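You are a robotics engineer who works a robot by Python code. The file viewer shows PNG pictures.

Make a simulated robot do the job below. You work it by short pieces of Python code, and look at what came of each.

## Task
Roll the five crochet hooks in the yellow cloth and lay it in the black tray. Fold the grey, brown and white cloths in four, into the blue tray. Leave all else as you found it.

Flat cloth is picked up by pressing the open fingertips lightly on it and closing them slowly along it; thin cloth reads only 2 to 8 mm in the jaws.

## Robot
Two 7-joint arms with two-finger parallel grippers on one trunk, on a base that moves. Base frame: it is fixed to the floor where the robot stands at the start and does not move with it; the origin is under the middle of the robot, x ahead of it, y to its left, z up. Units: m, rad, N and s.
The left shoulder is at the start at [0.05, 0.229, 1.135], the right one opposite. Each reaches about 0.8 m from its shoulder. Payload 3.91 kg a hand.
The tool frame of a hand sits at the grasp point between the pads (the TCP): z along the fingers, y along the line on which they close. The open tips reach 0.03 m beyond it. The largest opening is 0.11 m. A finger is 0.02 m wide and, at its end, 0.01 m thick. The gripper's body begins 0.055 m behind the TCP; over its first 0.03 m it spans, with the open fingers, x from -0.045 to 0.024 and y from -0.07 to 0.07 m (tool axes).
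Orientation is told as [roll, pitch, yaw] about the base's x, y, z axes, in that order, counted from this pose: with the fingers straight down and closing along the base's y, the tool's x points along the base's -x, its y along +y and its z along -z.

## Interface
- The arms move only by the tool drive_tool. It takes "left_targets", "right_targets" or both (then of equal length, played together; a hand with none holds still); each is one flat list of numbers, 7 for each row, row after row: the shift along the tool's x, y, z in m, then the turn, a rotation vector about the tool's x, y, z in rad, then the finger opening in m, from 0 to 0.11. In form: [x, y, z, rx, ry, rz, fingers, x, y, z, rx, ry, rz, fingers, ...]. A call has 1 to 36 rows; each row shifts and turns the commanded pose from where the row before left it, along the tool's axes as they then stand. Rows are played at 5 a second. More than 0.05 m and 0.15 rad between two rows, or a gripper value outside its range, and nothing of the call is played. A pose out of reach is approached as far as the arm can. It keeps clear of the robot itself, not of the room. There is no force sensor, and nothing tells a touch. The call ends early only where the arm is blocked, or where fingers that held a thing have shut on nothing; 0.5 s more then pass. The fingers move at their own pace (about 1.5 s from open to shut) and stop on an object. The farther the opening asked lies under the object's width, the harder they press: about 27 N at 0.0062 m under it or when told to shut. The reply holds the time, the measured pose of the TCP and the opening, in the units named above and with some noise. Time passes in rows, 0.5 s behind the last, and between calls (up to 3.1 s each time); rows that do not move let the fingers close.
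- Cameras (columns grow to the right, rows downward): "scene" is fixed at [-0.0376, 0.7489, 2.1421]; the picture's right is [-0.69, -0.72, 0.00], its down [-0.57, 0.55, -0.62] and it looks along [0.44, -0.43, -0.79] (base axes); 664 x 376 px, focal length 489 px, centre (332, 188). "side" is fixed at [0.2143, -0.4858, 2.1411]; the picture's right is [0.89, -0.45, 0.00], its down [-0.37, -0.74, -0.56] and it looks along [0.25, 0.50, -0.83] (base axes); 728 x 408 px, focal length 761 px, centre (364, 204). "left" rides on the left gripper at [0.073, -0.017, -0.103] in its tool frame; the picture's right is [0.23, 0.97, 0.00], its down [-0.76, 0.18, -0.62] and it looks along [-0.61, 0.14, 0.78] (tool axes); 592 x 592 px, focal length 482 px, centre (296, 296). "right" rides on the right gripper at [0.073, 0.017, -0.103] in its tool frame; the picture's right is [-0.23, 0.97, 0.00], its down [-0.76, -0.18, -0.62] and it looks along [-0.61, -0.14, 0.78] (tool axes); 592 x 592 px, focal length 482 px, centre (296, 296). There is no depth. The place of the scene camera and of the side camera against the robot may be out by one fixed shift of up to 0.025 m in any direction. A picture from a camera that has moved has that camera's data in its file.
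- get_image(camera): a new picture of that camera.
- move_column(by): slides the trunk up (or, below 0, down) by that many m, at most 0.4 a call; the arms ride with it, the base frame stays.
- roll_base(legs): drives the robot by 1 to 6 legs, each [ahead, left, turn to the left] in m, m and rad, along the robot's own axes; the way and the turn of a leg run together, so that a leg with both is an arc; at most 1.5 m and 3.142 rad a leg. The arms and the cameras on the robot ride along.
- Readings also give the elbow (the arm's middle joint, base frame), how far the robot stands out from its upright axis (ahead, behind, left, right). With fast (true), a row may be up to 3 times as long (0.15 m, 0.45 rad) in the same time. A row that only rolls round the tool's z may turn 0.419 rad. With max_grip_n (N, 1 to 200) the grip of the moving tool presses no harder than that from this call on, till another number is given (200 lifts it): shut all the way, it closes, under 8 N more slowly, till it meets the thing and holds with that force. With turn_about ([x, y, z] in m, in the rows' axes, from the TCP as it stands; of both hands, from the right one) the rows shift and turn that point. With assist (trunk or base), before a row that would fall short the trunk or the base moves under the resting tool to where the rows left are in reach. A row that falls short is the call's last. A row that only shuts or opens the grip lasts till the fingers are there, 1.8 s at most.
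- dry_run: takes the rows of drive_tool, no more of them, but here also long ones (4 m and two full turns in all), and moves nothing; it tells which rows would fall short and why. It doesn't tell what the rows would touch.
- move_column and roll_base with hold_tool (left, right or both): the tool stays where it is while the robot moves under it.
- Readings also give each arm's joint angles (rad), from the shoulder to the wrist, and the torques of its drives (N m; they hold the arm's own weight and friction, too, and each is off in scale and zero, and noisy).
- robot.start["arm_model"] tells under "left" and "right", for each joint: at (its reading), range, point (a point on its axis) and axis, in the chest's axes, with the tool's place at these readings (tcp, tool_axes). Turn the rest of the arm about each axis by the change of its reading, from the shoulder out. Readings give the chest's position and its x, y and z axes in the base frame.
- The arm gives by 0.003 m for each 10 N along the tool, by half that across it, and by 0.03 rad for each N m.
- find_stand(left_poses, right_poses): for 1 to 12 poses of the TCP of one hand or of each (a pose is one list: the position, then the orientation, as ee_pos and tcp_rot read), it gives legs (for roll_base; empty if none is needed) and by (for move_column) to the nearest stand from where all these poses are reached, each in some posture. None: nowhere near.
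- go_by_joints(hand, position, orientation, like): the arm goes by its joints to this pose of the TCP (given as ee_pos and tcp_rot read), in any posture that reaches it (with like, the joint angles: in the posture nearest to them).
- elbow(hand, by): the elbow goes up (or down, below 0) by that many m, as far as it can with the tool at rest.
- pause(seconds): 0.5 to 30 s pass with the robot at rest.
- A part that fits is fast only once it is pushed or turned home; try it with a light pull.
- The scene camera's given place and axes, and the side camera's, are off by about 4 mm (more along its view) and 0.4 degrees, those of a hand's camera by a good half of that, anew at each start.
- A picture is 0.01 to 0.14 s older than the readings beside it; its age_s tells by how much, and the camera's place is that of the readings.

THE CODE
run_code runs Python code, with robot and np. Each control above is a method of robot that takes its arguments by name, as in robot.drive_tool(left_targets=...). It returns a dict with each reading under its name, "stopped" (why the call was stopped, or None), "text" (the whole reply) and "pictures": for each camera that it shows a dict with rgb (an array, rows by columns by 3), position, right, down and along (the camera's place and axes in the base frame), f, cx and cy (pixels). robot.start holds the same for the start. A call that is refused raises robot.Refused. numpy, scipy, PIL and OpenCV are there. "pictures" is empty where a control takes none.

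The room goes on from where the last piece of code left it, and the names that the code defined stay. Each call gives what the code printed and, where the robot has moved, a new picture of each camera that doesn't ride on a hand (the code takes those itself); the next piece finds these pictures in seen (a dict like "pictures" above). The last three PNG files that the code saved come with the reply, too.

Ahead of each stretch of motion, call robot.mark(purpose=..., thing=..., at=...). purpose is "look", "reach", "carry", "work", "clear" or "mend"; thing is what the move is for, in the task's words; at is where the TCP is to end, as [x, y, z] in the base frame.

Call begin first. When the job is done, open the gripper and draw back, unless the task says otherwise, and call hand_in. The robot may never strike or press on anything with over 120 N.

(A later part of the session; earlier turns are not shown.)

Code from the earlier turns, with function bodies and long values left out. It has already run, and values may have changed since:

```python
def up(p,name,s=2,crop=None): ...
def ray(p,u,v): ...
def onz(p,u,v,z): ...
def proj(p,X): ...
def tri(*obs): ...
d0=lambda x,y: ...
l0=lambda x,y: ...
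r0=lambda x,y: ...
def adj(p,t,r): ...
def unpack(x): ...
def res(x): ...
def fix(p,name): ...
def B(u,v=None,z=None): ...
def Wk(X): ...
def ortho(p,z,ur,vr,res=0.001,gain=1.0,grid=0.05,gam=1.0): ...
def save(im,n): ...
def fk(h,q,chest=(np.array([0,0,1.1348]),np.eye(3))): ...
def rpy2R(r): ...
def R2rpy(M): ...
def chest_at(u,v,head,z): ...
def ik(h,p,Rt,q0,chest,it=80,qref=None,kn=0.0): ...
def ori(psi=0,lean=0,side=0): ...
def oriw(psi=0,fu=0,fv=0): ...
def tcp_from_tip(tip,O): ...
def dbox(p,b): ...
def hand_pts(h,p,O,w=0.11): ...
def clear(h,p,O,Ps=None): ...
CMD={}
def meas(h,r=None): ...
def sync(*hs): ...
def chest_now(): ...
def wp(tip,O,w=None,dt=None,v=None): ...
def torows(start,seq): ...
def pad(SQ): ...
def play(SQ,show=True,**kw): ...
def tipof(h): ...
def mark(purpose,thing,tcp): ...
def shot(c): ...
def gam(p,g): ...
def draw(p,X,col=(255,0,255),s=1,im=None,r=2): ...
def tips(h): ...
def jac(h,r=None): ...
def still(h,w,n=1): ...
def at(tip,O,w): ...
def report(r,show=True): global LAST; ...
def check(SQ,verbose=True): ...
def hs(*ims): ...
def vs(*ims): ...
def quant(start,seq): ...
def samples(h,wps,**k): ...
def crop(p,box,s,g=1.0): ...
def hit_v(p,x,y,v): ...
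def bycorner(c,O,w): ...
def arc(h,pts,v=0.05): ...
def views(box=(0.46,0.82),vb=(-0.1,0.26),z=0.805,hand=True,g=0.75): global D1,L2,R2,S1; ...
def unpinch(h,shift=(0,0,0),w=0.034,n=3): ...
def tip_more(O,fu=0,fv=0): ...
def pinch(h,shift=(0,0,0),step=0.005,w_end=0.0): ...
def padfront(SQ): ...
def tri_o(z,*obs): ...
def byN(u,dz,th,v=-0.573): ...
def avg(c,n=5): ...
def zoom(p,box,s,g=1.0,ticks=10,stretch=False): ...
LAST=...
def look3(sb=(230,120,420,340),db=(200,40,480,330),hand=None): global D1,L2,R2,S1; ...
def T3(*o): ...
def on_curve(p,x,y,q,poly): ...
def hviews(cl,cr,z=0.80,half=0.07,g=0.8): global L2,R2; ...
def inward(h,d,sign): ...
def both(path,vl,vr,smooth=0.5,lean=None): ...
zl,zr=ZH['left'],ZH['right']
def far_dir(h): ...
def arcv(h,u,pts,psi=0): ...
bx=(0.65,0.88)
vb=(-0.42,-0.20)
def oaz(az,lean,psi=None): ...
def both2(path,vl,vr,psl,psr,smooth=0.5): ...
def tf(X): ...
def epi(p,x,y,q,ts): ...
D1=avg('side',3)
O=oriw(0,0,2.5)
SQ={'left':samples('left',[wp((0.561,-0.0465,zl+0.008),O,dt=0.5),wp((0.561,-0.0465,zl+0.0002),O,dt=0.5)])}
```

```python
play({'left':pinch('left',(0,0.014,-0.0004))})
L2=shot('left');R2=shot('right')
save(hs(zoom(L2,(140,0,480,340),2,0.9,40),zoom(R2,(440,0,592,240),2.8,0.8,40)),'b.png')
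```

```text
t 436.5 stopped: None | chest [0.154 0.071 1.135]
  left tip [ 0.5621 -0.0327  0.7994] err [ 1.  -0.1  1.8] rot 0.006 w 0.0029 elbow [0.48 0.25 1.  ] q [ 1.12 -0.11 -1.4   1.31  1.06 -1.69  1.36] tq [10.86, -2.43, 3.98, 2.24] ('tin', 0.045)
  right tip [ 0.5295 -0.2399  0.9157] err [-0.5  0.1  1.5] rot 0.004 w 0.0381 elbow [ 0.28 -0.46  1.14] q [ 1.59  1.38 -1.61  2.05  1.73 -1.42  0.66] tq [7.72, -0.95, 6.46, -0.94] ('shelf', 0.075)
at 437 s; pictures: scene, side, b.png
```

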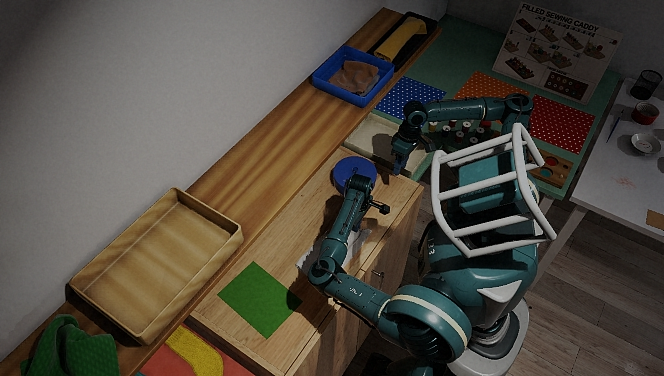

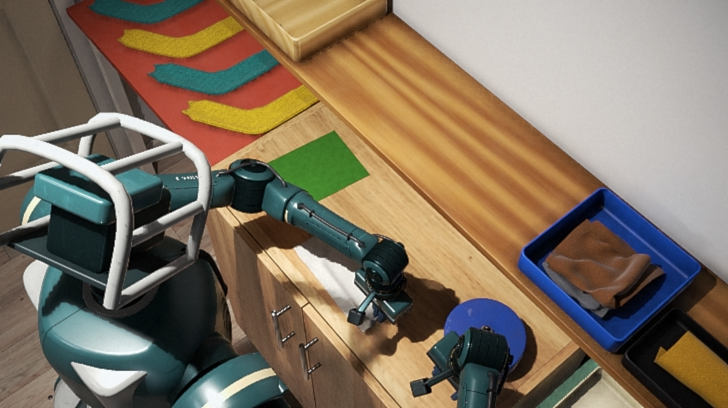

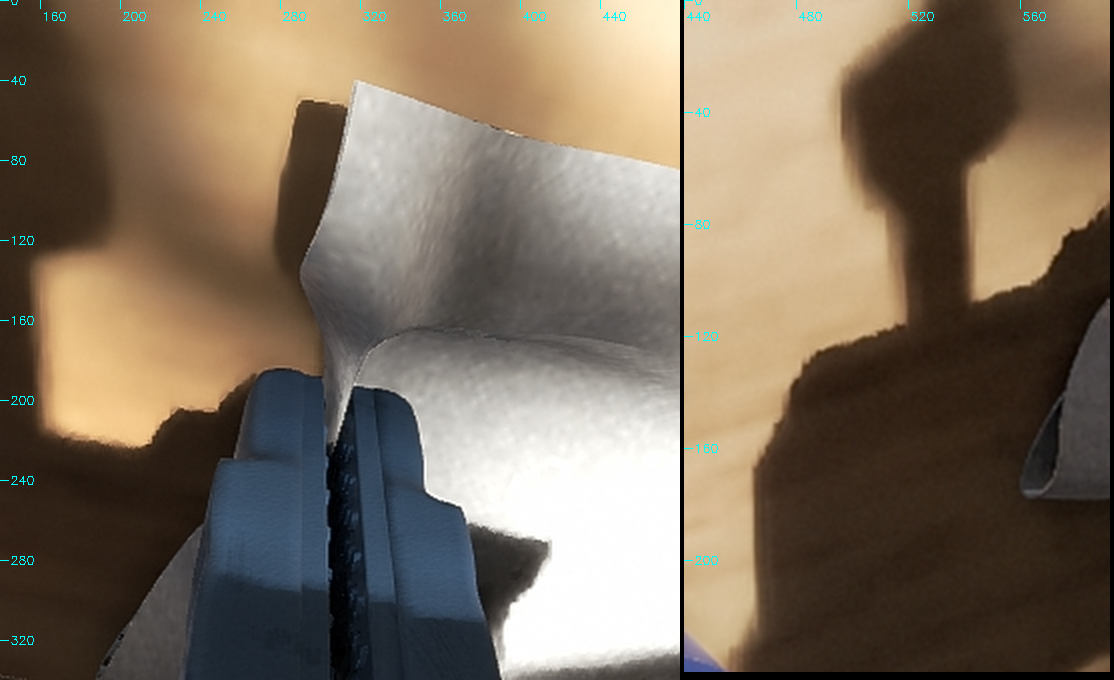

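```python
pts=[(0.562,-0.024,0.03,1,0,0.5),(0.564,0.005,0.067,3,-4,0.5),(0.567,0.052,0.089,4,-12,0.5),(0.571,0.103,0.086,3,-22,0.5),(0.574,0.144,0.061,2,-31,0.5),(0.576,0.166,0.033,0,-38,0.45),(0.576,0.173,0.018,0,-40,0.35)]
SQ={'left':samples('left',[wp((u,v,zl+dz),oriw(0,fu,fv),dt=dt) for u,v,dz,fu,fv,dt in pts],smooth=0.4)}
if check(SQ):
    mark('work','white cloth (second fold)',SQ['left'][-1][0]);play(SQ)
    views(box=(0.46,0.72),vb=(-0.05,0.28),z=0.80,g=0.7)
    save(hs(zoom(L2,(100,0,500,340),2.2,1.8,40),zoom(D1,(280,205,380,305),7.5,1.6,10,True)),'b.png')
```

```text
left 19 rows; step [0.022 0.067] ikerr 0.0001 clear ('cab', 0.043, 18) q [ 0.67  0.82 -0.89  1.84  1.52 -1.17  0.71]
hands apart (0.1, 0) | every row is in reach
t 440.6 stopped: None | chest [0.154 0.071 1.135]
  left tip [0.5774 0.1728 0.8159] err [ 1.3 -0.3  0.2] rot 0.007 w 0.0026 elbow [0.35 0.51 0.97] q [ 0.67  0.81 -0.88  1.84  1.51 -1.18  0.72] tq [9.53, 3.68, 5.42, 3.2] ('cab', 0.044)
  right tip [ 0.5297 -0.24    0.9156] err [-0.2 -0.1  1.4] rot 0.004 w 0.0381 elbow [ 0.28 -0.46  1.14] q [ 1.59  1.38 -1.61  2.05  1.73 -1.42  0.66] tq [7.61, -1.21, 6.55, -0.9] ('shelf', 0.075)
at 441 s; pictures: scene, side, a.png, b.png
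```

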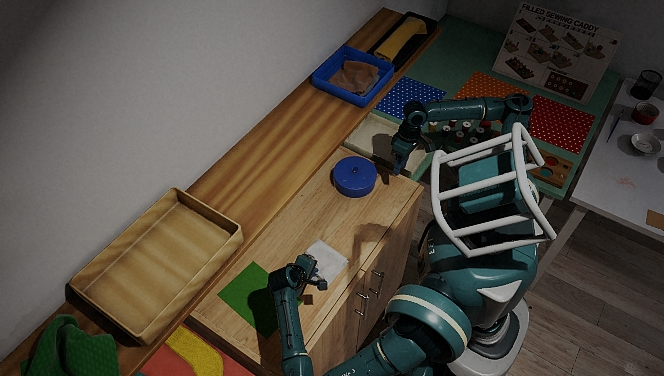

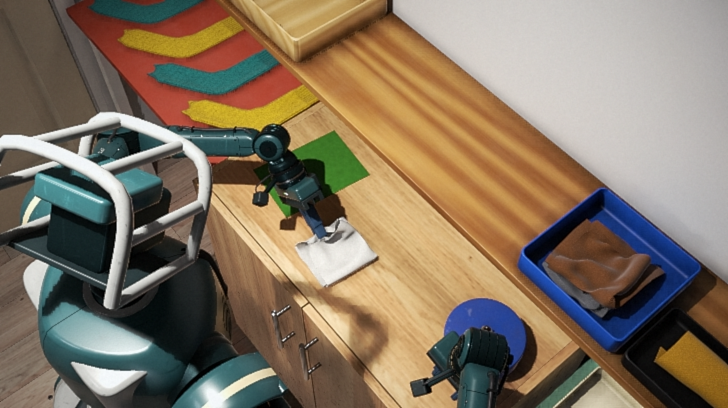

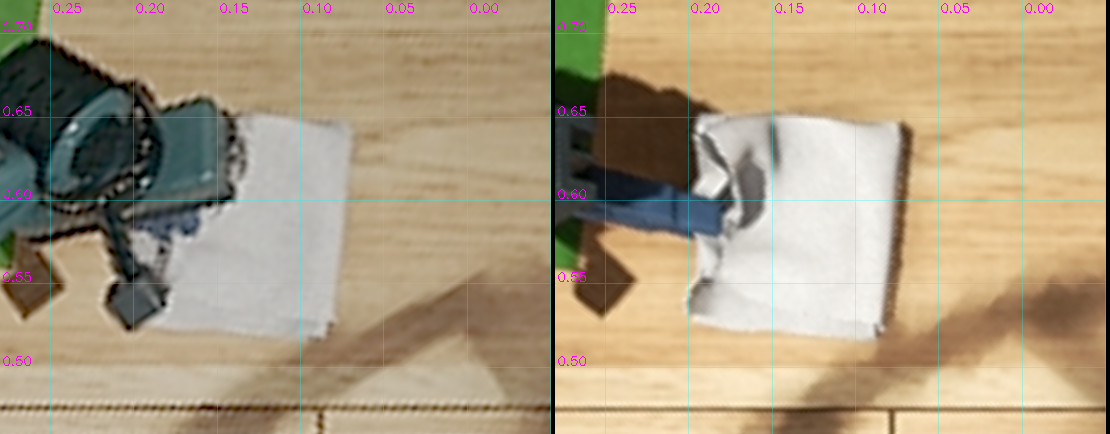

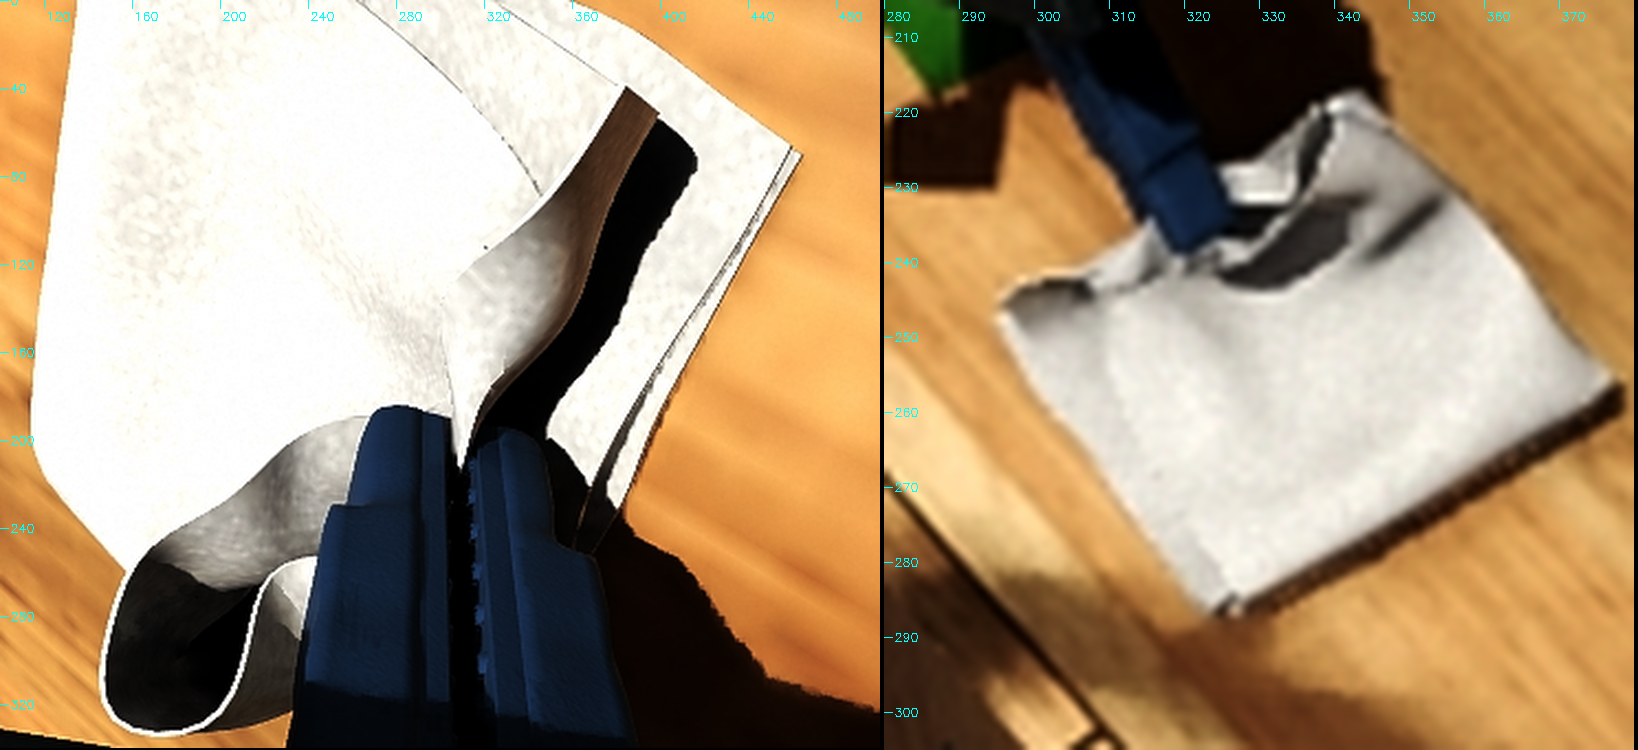

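```python
h='left'
s0=samples(h,[wp((0.576,0.175,zl+0.014),oriw(0,0,-40),dt=0.3)],smooth=0.2)
p,O,w=s0[-1];d=-O[:,1]
s1=[(p+d*0.005,O,0.012),(p+d*0.008,O,0.018),(p+d*0.008,O,0.018)]
t=s1[-1][0]+0.03*O[:,2]
s2=samples(h,[wp(t+[0,0.028,-0.001],oriw(0,0,-30),dt=0.7),wp(t+[-0.005,0.04,0.03],oriw(0,0,-18),dt=0.6)],start=s1[-1])
SQ={h:s0+s1+s2}
if check(SQ):
    mark('clear','white cloth',SQ['left'][-1][0]);play(SQ)
    views(box=(0.46,0.72),vb=(-0.05,0.28),z=0.80,g=0.7)
    save(hs(zoom(L2,(0,0,400,340),2.2,1.8,40),zoom(D1,(280,205,385,305),7.5,1.6,10,True)),'b.png')
```

```text
left 15 rows; step [0.011 0.065] ikerr 0.0001 clear ('cab', 0.039, 2) q [ 0.89  0.79 -0.99  1.95  1.34 -1.53  0.98]
hands apart (0.363, 14) | every row is in reach
t 444.0 stopped: None | chest [0.154 0.071 1.135]
  left tip [0.5721 0.2094 0.8471] err [1.  0.4 0.2] rot 0.006 w 0.0179 elbow [0.39 0.51 1.  ] q [ 0.89  0.79 -0.98  1.94  1.33 -1.53  0.98] tq [10.16, 1.85, 5.64, 2.22] ('shelf', 0.047)
  right tip [ 0.5298 -0.2399  0.9155] err [-0.2  0.   1.3] rot 0.004 w 0.0381 elbow [ 0.28 -0.46  1.14] q [ 1.59  1.38 -1.61  2.05  1.73 -1.42  0.66] tq [7.9, -0.9, 6.44, -0.87] ('shelf', 0.075)
at 444 s; pictures: scene, side, a.png, b.png
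```

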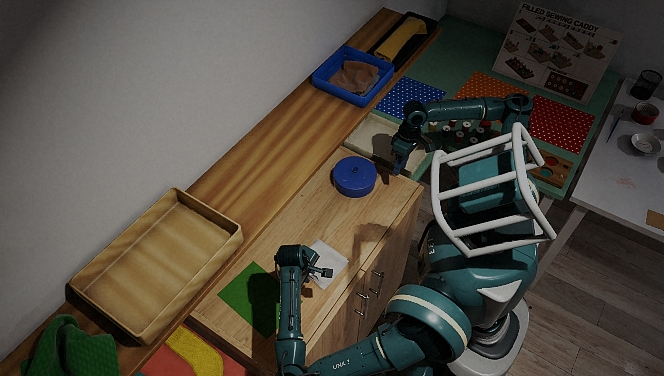

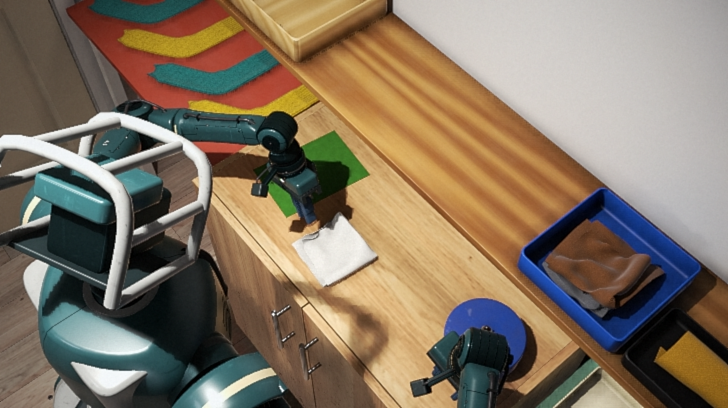

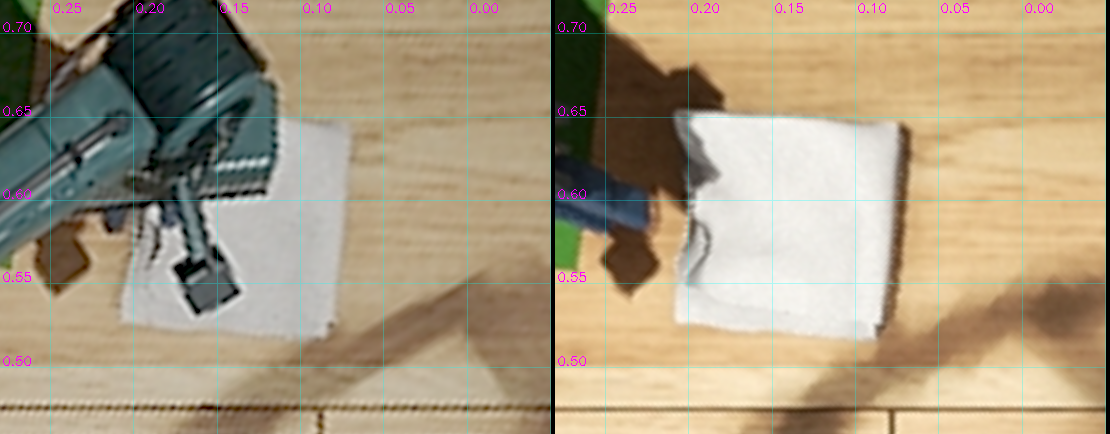

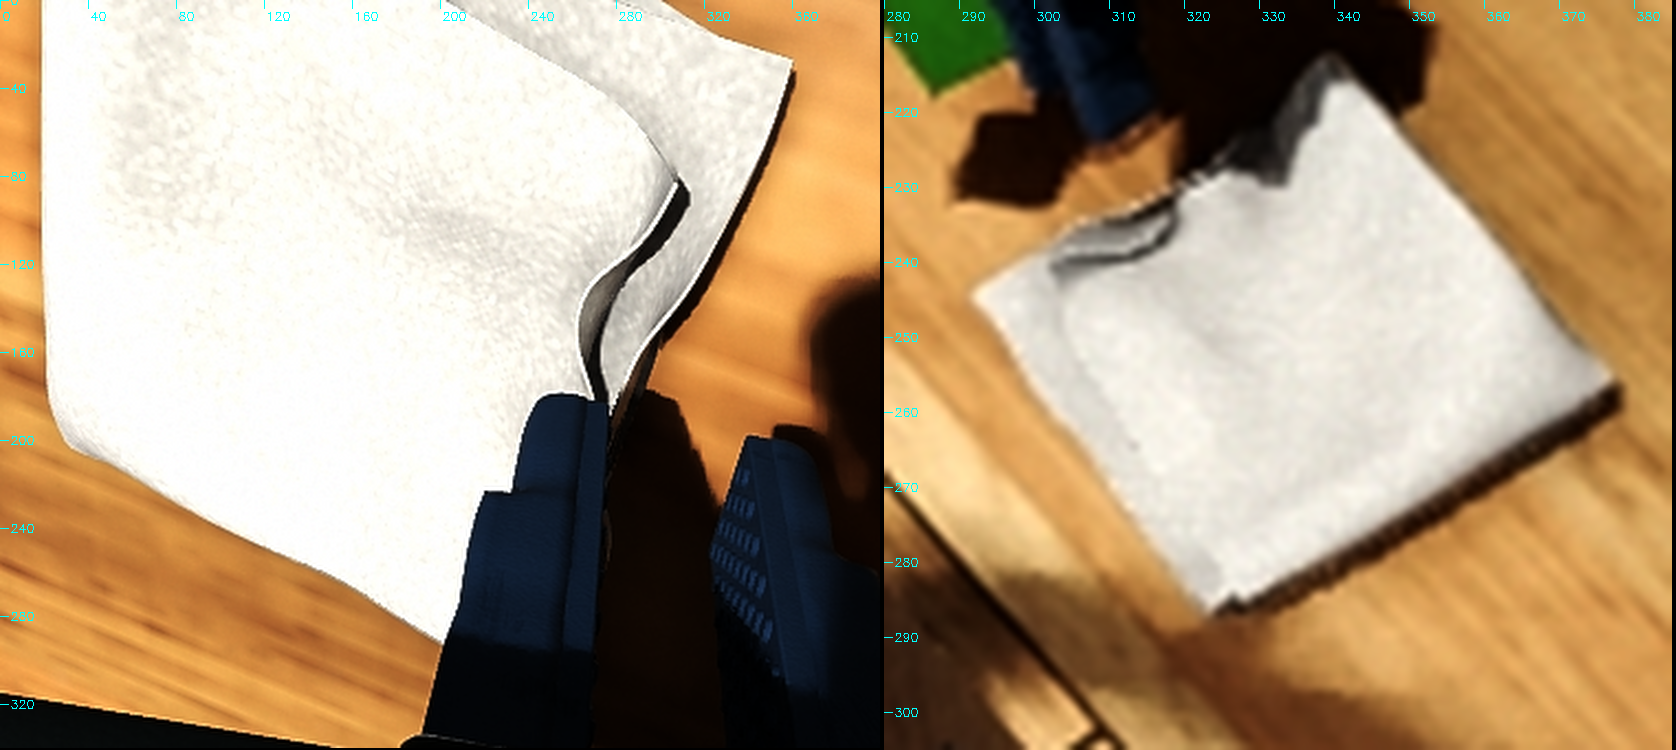

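```python
SQ={'left':samples('left',[wp((0.535,0.29,0.91),oriw(-5,0,-18),0.05,dt=0.9),wp((0.47,0.40,0.98),oriw(-10,0,-16),0.09,dt=1.1)]),
    'right':samples('right',[wp((0.566,-0.015,zr+0.072),oriw(-4,2,6),dt=1.7),wp((0.583,0.088,zr+0.038),oriw(-6,0,3),dt=1.0)],delay=0.2)}
if check(SQ):
    mark('reach','white cloth (spine)',SQ['right'][-1][0]);play(SQ)
    R2=shot('right');save(hs(gam(R2,1.1)['rgb'],ortho(R2,0.803,(0.50,0.66),(0.03,0.19),0.00027,grid=0.01,gam=1.1)),'b.png')
```

```text
left 17 rows; step [0.026 0.019] ikerr 0.0001 clear ('shelf', 0.048, 0) q [ 0.86  1.62 -0.67  2.19  1.94 -1.55  0.43]
right 17 rows; step [0.027 0.015] ikerr 0.0001 clear ('shelf', 0.037, 15) q [ 1.48  0.24 -1.7   1.61  1.48 -1.37  1.49]
hands apart (0.231, 16) | every row is in reach
t 447.7 stopped: None | chest [0.154 0.071 1.133]
  left tip [0.4708 0.3995 0.9804] err [ 0.7 -0.4  0.4] rot 0.004 w 0.0906 elbow [0.21 0.61 1.14] q [ 0.89  1.61 -0.69  2.18  1.94 -1.56  0.44] tq [4.69, 5.85, 5.4, -0.8] ('shelf', 0.128)
  right tip [0.5822 0.0883 0.8381] err [-0.9  0.2  0.9] rot 0.004 w 0.0381 elbow [ 0.51 -0.21  1.11] q [ 1.51  0.23 -1.73  1.62  1.5  -1.35  1.49] tq [13.94, -0.87, 6.88, -0.46] ('shelf', 0.038)
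at 448 s; pictures: scene, side, b.png
```

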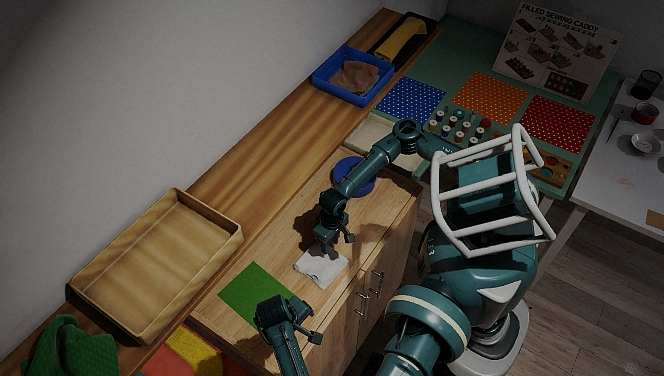

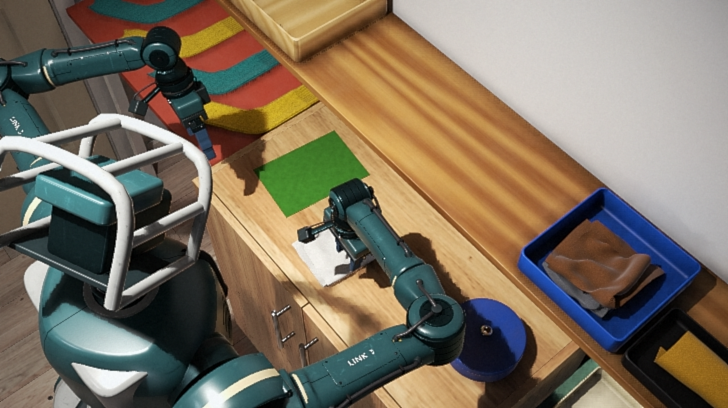

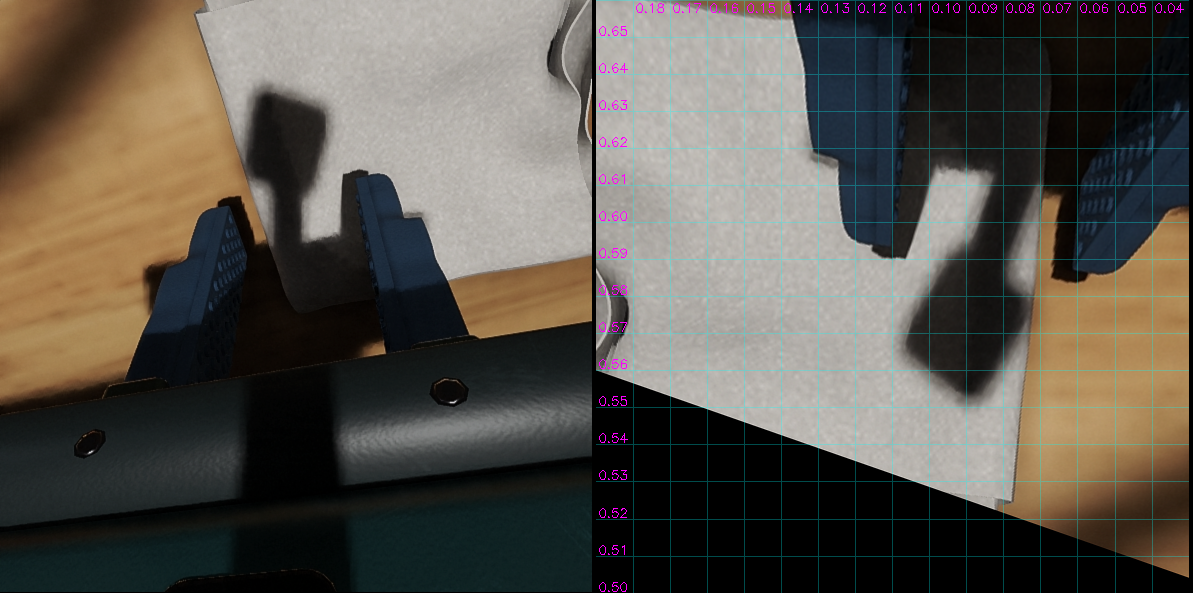

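```python
O=oriw(-6,0.3,3)
SQ={'right':samples('right',[wp((0.585,0.085,zr+0.009),O,dt=0.5),wp((0.585,0.085,zr+0.0003),O,dt=0.5)])}
if check(SQ):
    mark('reach','white cloth (spine)',SQ['right'][-1][0]+[0,0.015,0]);play(SQ)
    Ra=shot('right')
    play({'right':pinch('right',(0.0016,0.015,0.0))})
    R2=shot('right');save(hs(gam(Ra,1.0)['rgb'],gam(R2,1.0)['rgb']),'b.png')
```

```text
right 7 rows; step [0.011 0.002] ikerr 0.0002 clear ('shelf', 0.039, 0) q [ 1.44  0.23 -1.77  1.57  1.45 -1.29  1.48]
hands apart (0.233, 0) | every row is in reach
t 449.5 stopped: None | chest [0.154 0.071 1.133]
  left tip [0.4707 0.3995 0.9804] err [ 0.7 -0.4  0.4] rot 0.004 w 0.0906 elbow [0.21 0.61 1.14] q [ 0.89  1.61 -0.69  2.18  1.94 -1.56  0.44] tq [4.91, 5.68, 5.44, -0.87] ('shelf', 0.128)
  right tip [0.5845 0.0856 0.8003] err [-0.5  0.5  0.8] rot 0.005 w 0.0381 elbow [ 0.51 -0.21  1.09] q [ 1.44  0.23 -1.76  1.58  1.44 -1.3   1.48] tq [13.22, -0.81, 6.51, -0.18] ('shelf', 0.062)
t 451.5 stopped: None | chest [0.154 0.071 1.135]
  left tip [0.4707 0.3995 0.9804] err [ 0.7 -0.4  0.4] rot 0.004 w 0.0906 elbow [0.21 0.61 1.15] q [ 0.89  1.61 -0.7   2.18  1.94 -1.55  0.43] tq [4.84, 5.79, 5.35, -0.8] ('shelf', 0.128)
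  right tip [0.5858 0.1003 0.8014] err [-0.9  0.4  1.9] rot 0.007 w 0.0088 elbow [ 0.51 -0.19  1.09] q [ 1.44  0.18 -1.77  1.53  1.45 -1.3   1.48] tq [13.74, -0.9, 6.53, -0.19] ('shelf', 0.061)
at 452 s; pictures: scene, side, b.png
```

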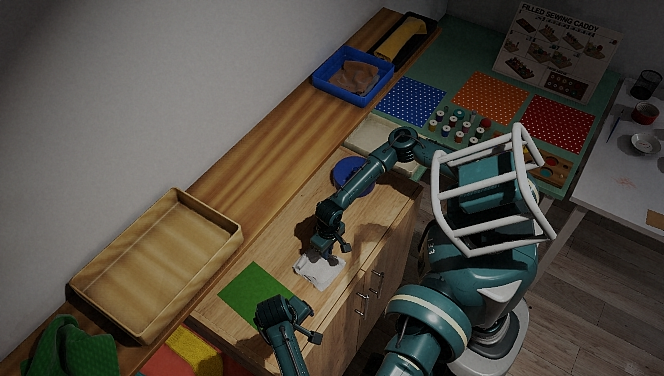

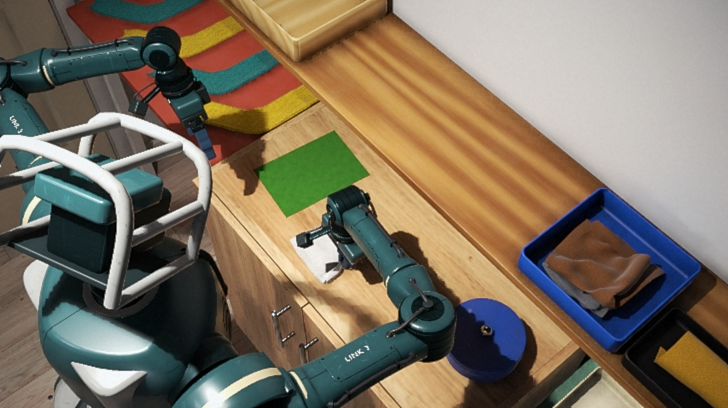

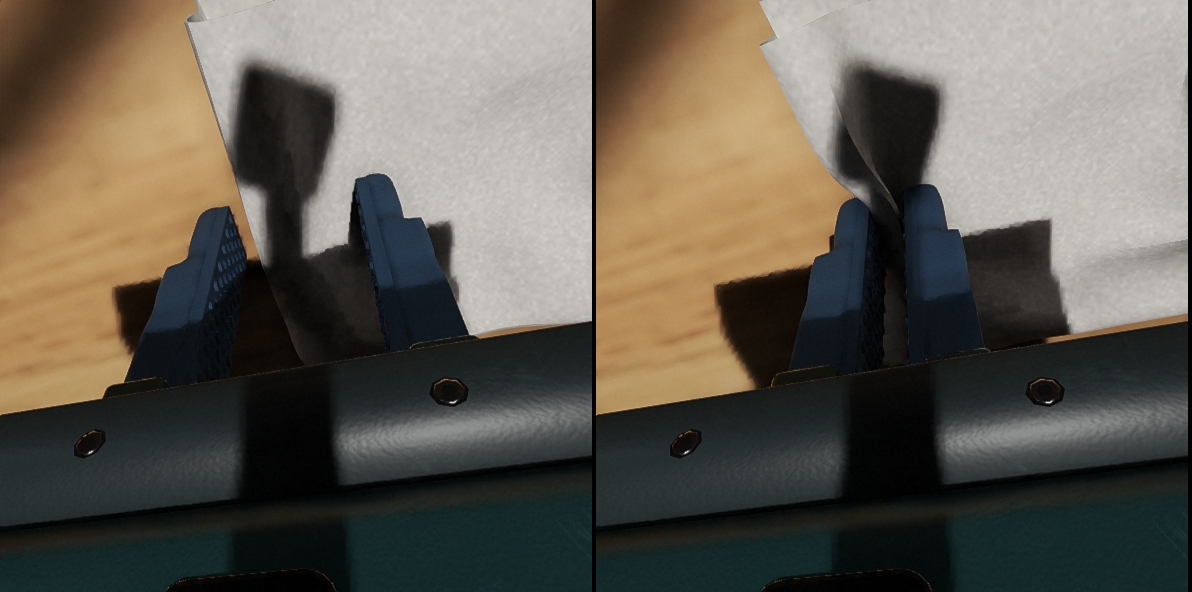

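```python
SQ={'right':samples('right',[wp((0.573,0.112,0.855),oriw(-6,3,3),dt=0.8),wp((0.545,0.085,0.94),oriw(-9,8,3),dt=0.7),wp((0.545,-0.09,1.12),oriw(-32,14,0),dt=1.4),wp((0.59,-0.24,1.315),oriw(-62,24,0),dt=1.4),wp((0.73,-0.30,1.32),oriw(-86,35,0),dt=1.1),wp((0.805,-0.31,1.29),oriw(-90,40,0),dt=0.8)],smooth=0.6)}
if check(SQ):
    mark('carry','white cloth to the blue tray',SQ['right'][-1][0]);play(SQ)
    S1=avg('scene',6);D1=avg('side',3);R2=shot('right')
    save(hs(zoom(S1,(300,10,400,110),7,0.7,10),zoom(D1,(570,160,720,335),4,0.8,10)),'a.png')
    save(gam(R2,1.0)['rgb'],'b.png')
```

```text
right 34 rows; step [0.036 0.084] ikerr 0.0005 clear ('shelf', 0.049, 3) q [ 2.18  0.63 -1.55  0.75  1.54 -1.49  1.69]
hands apart (0.193, 6) | every row is in reach
t 458.7 stopped: None | chest [0.154 0.071 1.135]
  left tip [0.4707 0.3996 0.9803] err [ 0.7 -0.3  0.3] rot 0.004 w 0.0906 elbow [0.21 0.61 1.15] q [ 0.89  1.61 -0.7   2.18  1.94 -1.55  0.43] tq [4.87, 5.55, 5.41, -0.83] ('shelf', 0.128)
  right tip [ 0.8044 -0.3093  1.2925] err [-0.7  0.8  2.4] rot 0.007 w 0.0021 elbow [ 0.41 -0.33  1.29] q [ 2.22  0.63 -1.66  0.76  1.62 -1.46  1.69] tq [13.73, -3.47, 4.49, -1.14] ('wall', 0.088)
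at 459 s; pictures: scene, side, a.png, b.png
```

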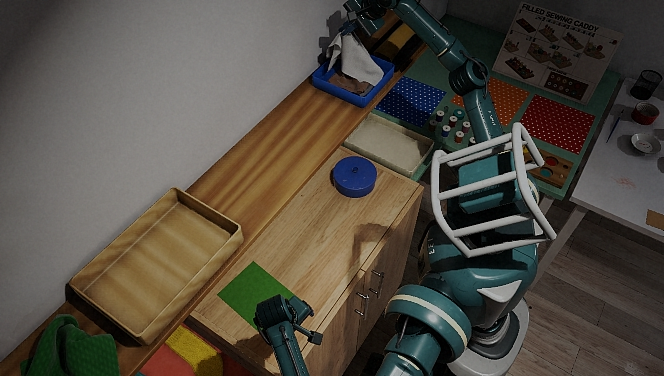

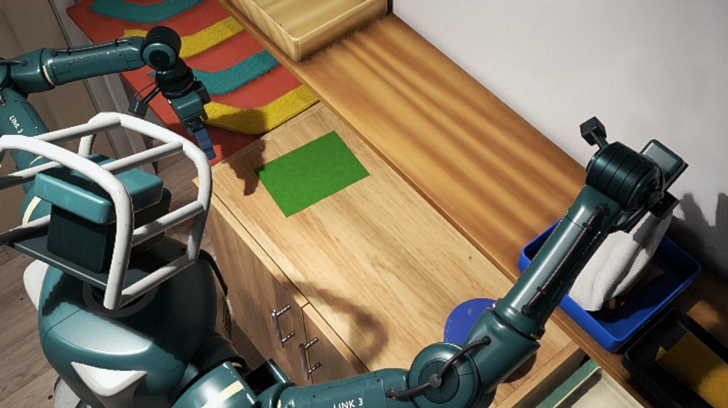

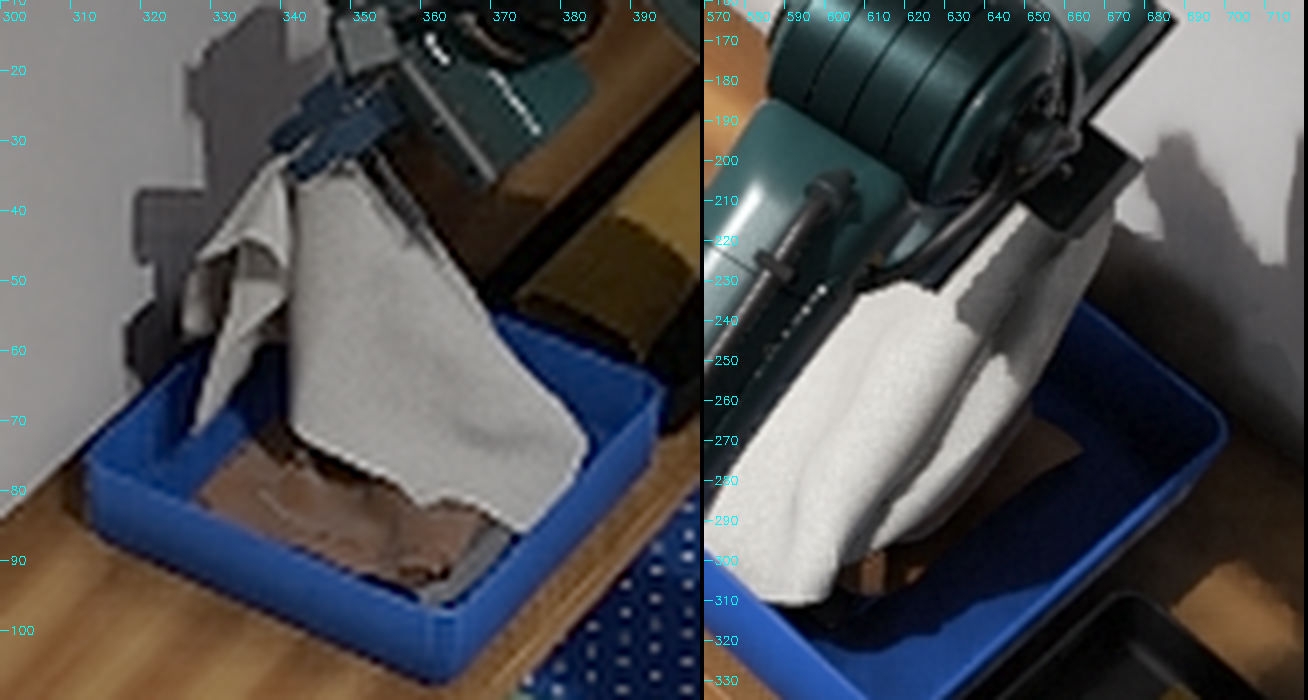

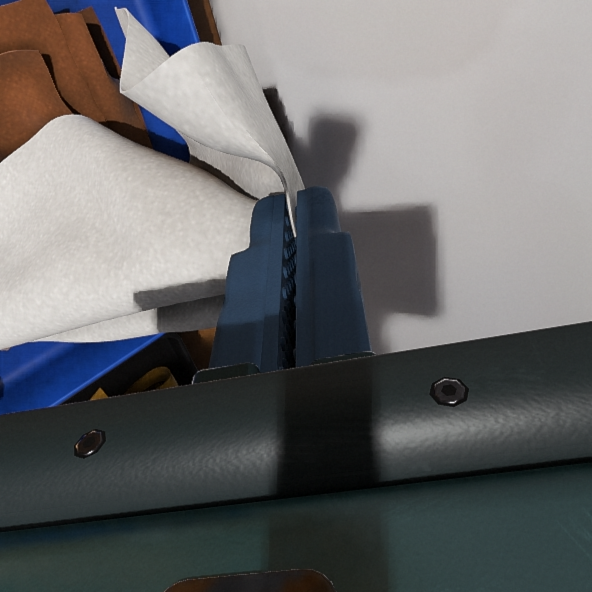

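```python
S1=avg('scene',10);D1=avg('side',4);R2=avg('right',3)
save(hs(zoom(S1,(315,20,395,100),10,0.9,10,True),zoom(D1,(555,190,690,325),6,1.1,10,True)),'a.png')
save(zoom(R2,(0,0,340,380),2.6,1.3,20),'b.png')
print(T3((S1,327.5,72),(R2,118,7)),T3((S1,342,71),(R2,75,115)),T3((S1,384,73),(D1,598,311)))
```

```text
(array([ 0.8208, -0.2499,  1.1788]), [0.0001, 0.0001]) (array([ 0.7864, -0.2809,  1.177 ]), [0.0011, 0.0011]) (array([ 0.6822, -0.3552,  1.1682]), [0.0023, 0.0023])
at 459 s; pictures: a.png, b.png
```

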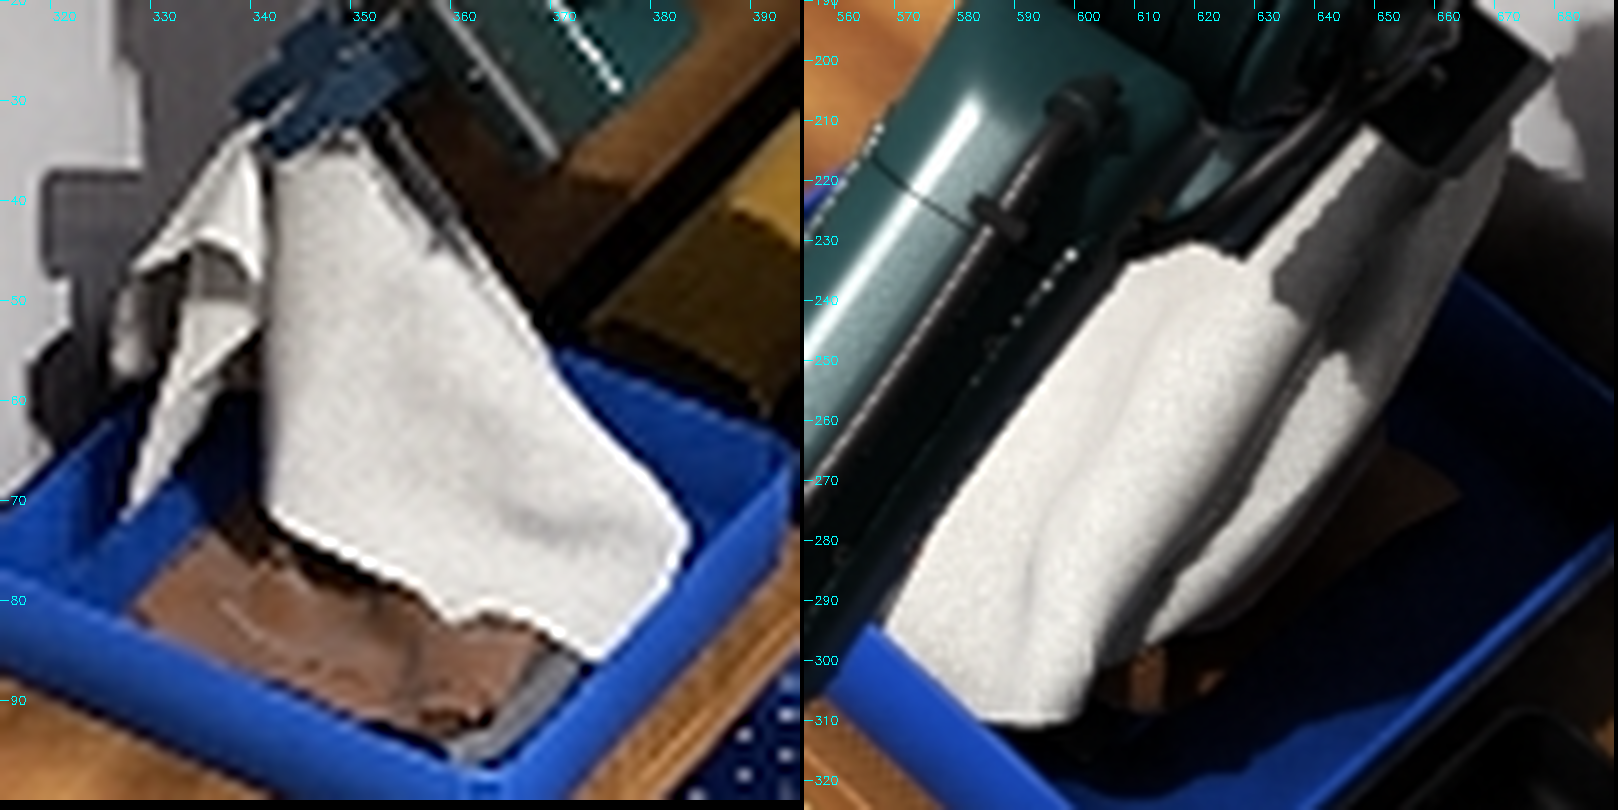

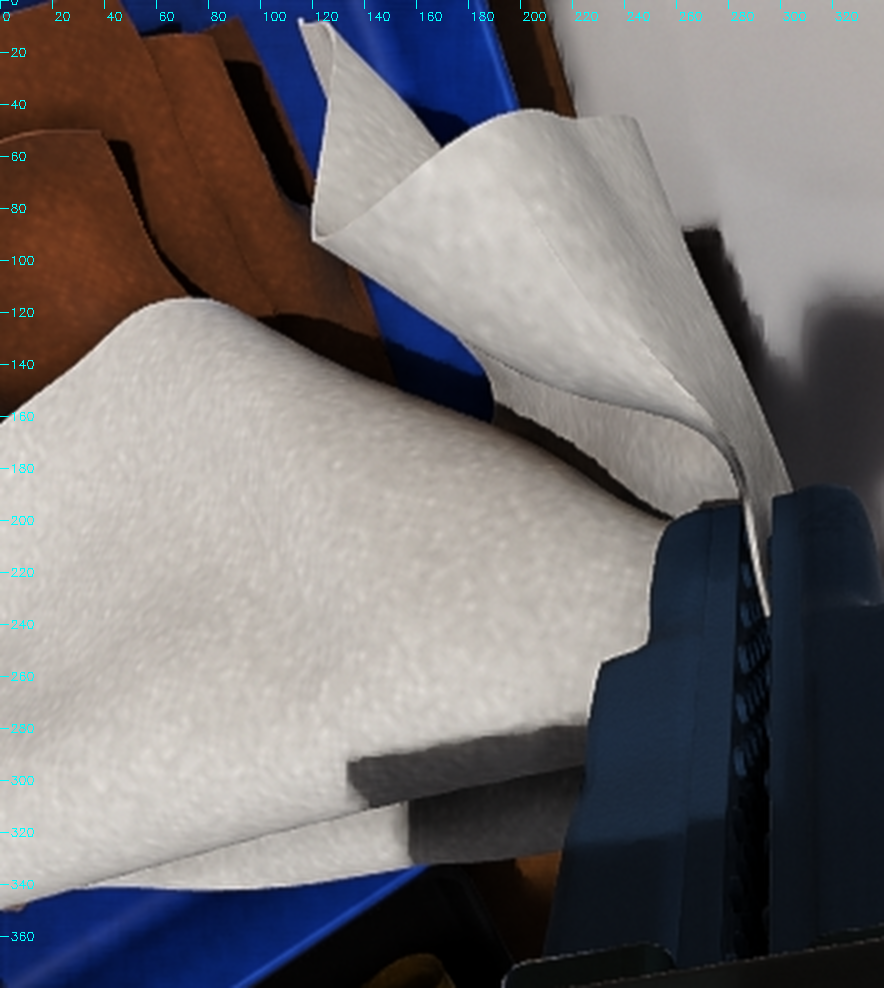

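```python
S1=avg('scene');D1=avg('side');L2=shot('left');R2=avg('right',3)
save(hs(S1['rgb'],D1['rgb']),'a.png')
print(proj(S1,B(0.76,-0.31,1.2)),proj(D1,B(0.76,-0.31,1.2)))
save(hs(gam(L2,0.8)['rgb'],gam(R2,0.8)['rgb']),'b.png')
c=proj(S1,B(0.76,-0.31,1.22)).astype(int);d=proj(D1,B(0.76,-0.31,1.22)).astype(int)
save(hs(zoom(S1,(max(0,c[0]-55),max(0,c[1]-50),c[0]+55,c[1]+55),6,g=0.8),zoom(D1,(max(0,d[0]-110),max(0,d[1]-100),min(728,d[0]+110),d[1]+110),3,ticks=20)),'c.png')
print(LAST['text'])
```

```text
[354.9112582   62.98860319] [614.03502861 249.56028783]
time: 458.7
left_ee_pos: [0.3713, 0.5001, 1.0091]
left_tcp_rot: [-0.277, -0.051, 0.049]
left_width: 0.0906
left_joint angles: [0.887, 1.614, -0.696, 2.185, 1.936, -1.55, 0.431]
left_joint torques: [4.87, 5.55, 5.41, -0.83, 0.31, 0.15, 0.03]
left_elbow: [0.0759, 0.6421, 1.1471]
right_ee_pos: [0.8333, -0.1321, 1.3154]
right_tcp_rot: [0.704, -0.004, -1.351]
right_width: 0.0021
right_joint angles: [2.22, 0.634, -1.655, 0.756, 1.623, -1.459, 1.688]
right_joint torques: [13.73, -3.47, 4.49, -1.14, 0.02, 0.69, 0.12]
right_elbow: [0.474, -0.228, 1.2918]
right joints allow a turn about the tool's z of: [1.222, -4.538]
trunk travel left (down, up): [-0.355, 0.148]
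robot x, y, heading: [0.1343, 0.1046, 0.215]
stands out: [0.66, 0.3, 0.6, 0.46]
chest position: [0.135, 0.1027, 1.1352]
chest axes: [[0.9763, 0.2162, -0.0001], [-0.2162, 0.9763, -0.0001], [0.0001, 0.0001, 1.0]]
at 459 s; pictures: a.png, b.png, c.png
```

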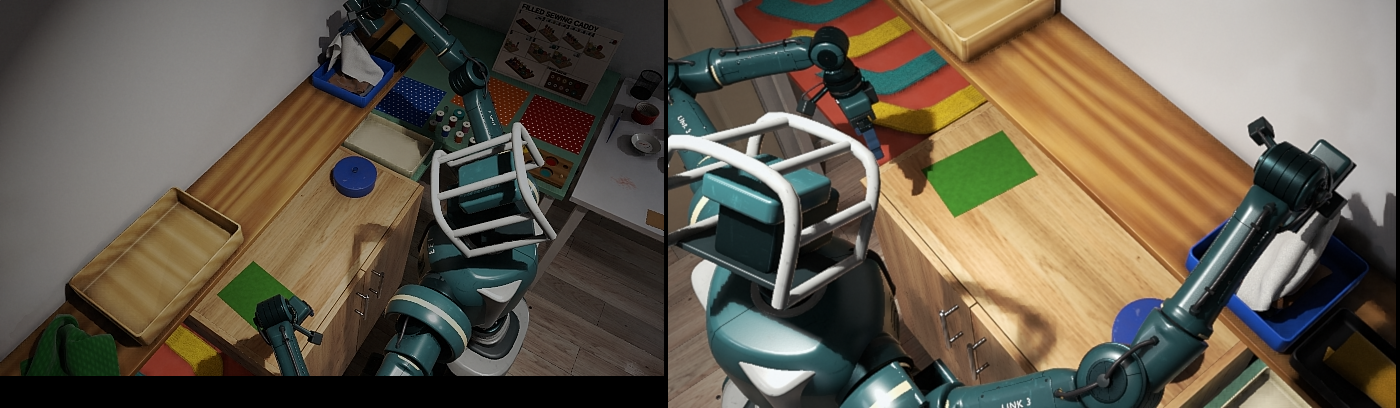

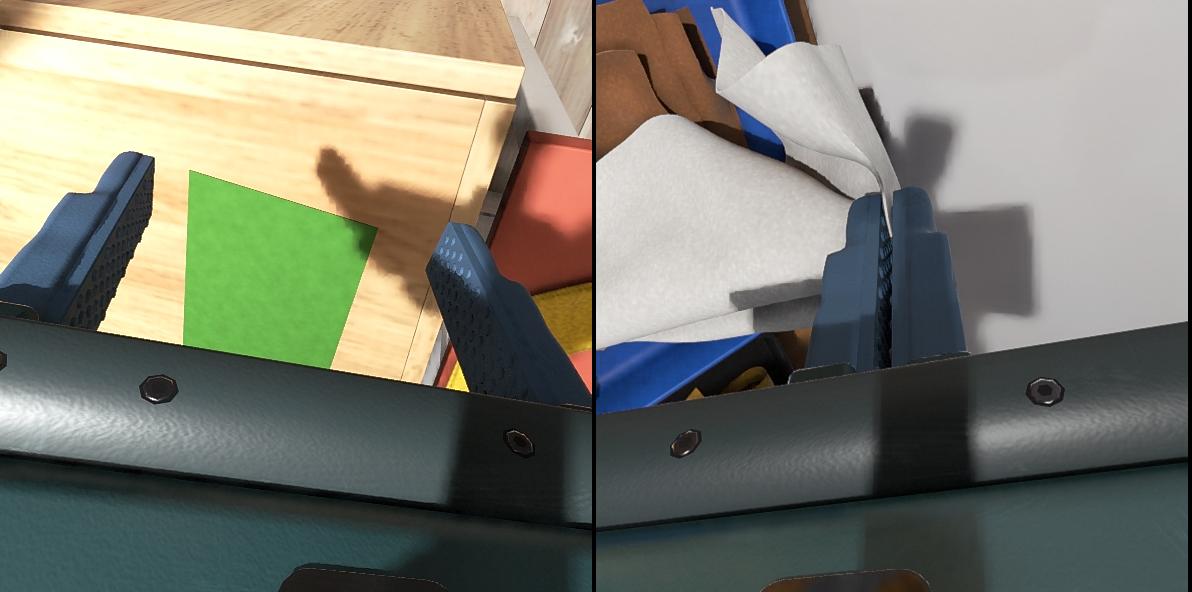

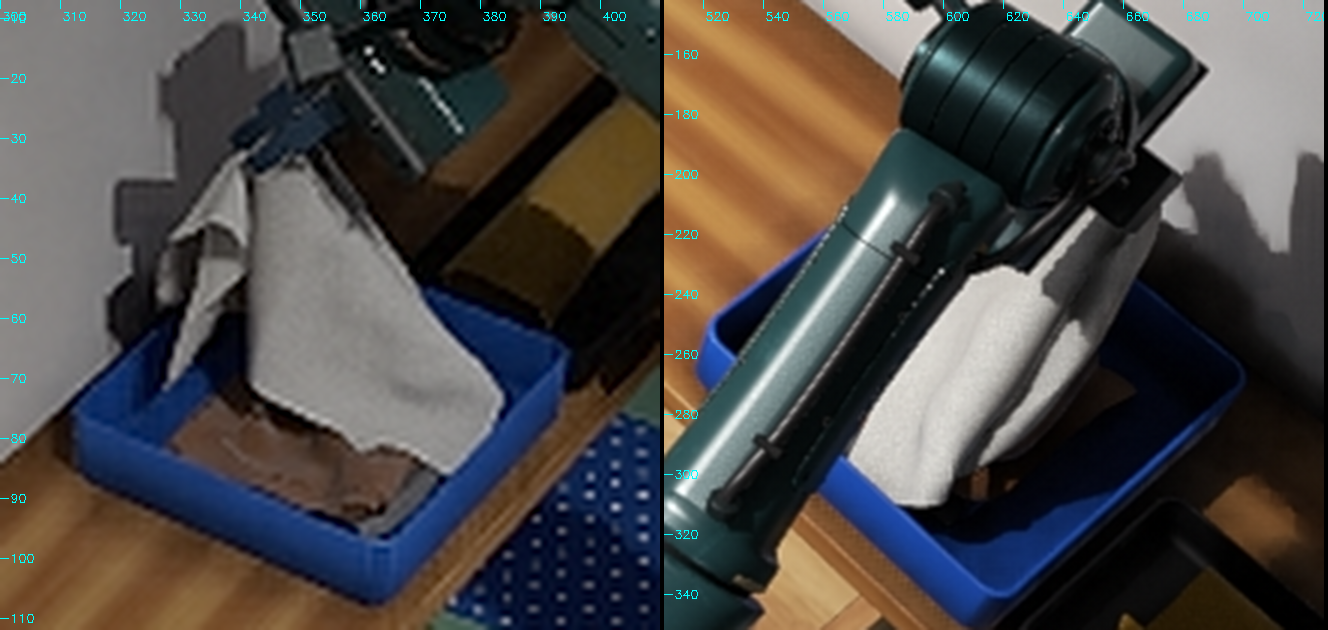

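```python
W=[wp((0.775,-0.318,1.345),oriw(-90,46,0),dt=0.9),
   wp((0.715,-0.325,1.405),oriw(-90,53,0),dt=1.0),
   wp((0.635,-0.30,1.425),oriw(-90,53,0),dt=1.0),
   wp((0.572,-0.22,1.385),oriw(-90,44,0),dt=1.0),
   wp((0.565,-0.14,1.29),oriw(-90,30,0),dt=1.1),
   wp((0.57,-0.11,1.21),oriw(-90,18,0),dt=1.1)]
SQ={'right':samples('right',W,smooth=0.5)}
ok=check(SQ);print(ok)
```

```text
right 33 rows; step [0.022 0.044] ikerr 0.0002 clear ('wall', 0.089, 0) q [ 2.4   0.76 -1.65  1.78  1.99 -1.75  2.62]
hands apart (0.425, 32) | every row is in reach
True
at 459 s; pictures: scene, side
```

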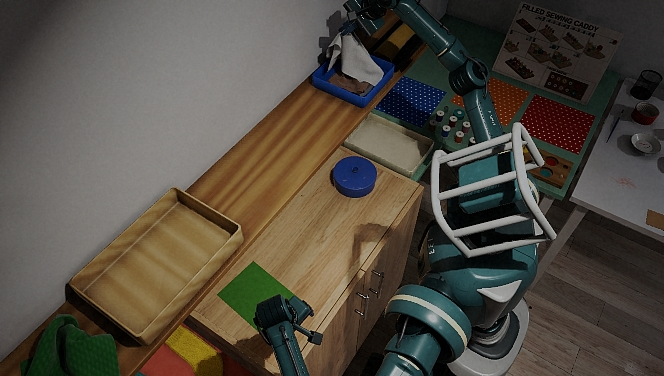

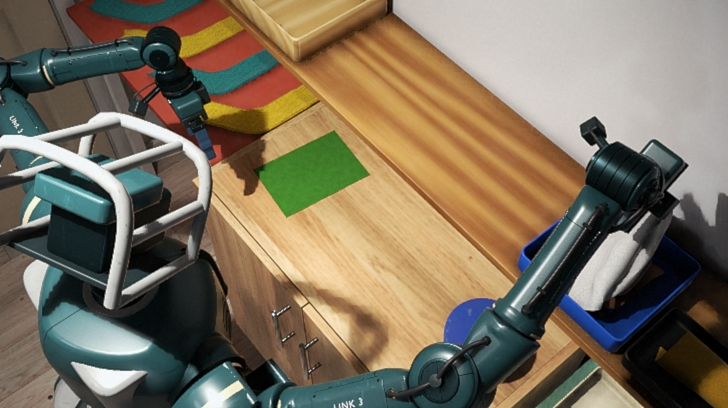

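```python
mark('mend','white cloth',SQ['right'][-1][0])
r=play(SQ)
```

```text
t 466.2 stopped: None | chest [0.154 0.071 1.136]
  left tip [0.4707 0.3996 0.9803] err [ 0.7 -0.3  0.3] rot 0.004 w 0.0906 elbow [0.21 0.61 1.15] q [ 0.89  1.61 -0.7   2.18  1.94 -1.55  0.43] tq [4.78, 5.63, 5.34, -0.99] ('shelf', 0.128)
  right tip [ 0.5686 -0.1097  1.2118] err [-1.4  0.2  1.8] rot 0.004 w 0.0021 elbow [ 0.37 -0.36  1.31] q [ 2.39  0.76 -1.64  1.78  1.99 -1.76  2.63] tq [9.3, -2.61, 5.25, -3.6] ('blue', 0.164)
at 466 s; pictures: scene, side
```

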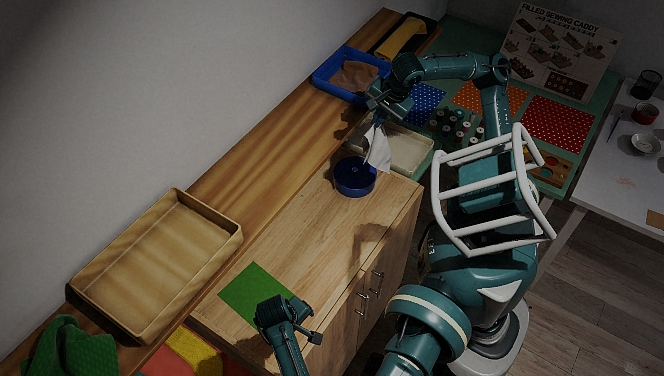

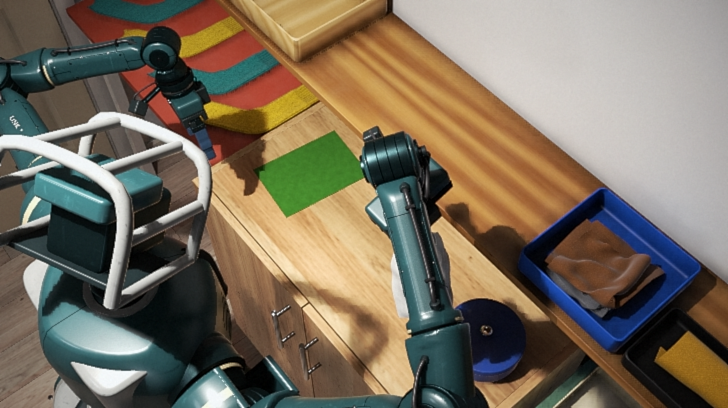

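```python
S1=avg('scene');D1=avg('side');R2=avg('right',3)
save(hs(zoom(S1,(345,105,405,185),10,g=0.7),zoom(D1,(370,200,470,340),5.5,ticks=10)),'a.png')
save(gam(R2,0.8)['rgb'],'b.png')
save(hs(ortho(S1,1.16,bx,vb,0.0005,gam=0.6),ortho(D1,1.16,bx,vb,0.0005,gam=0.8)),'c.png')
```

```text
at 466 s; pictures: a.png, b.png, c.png
```

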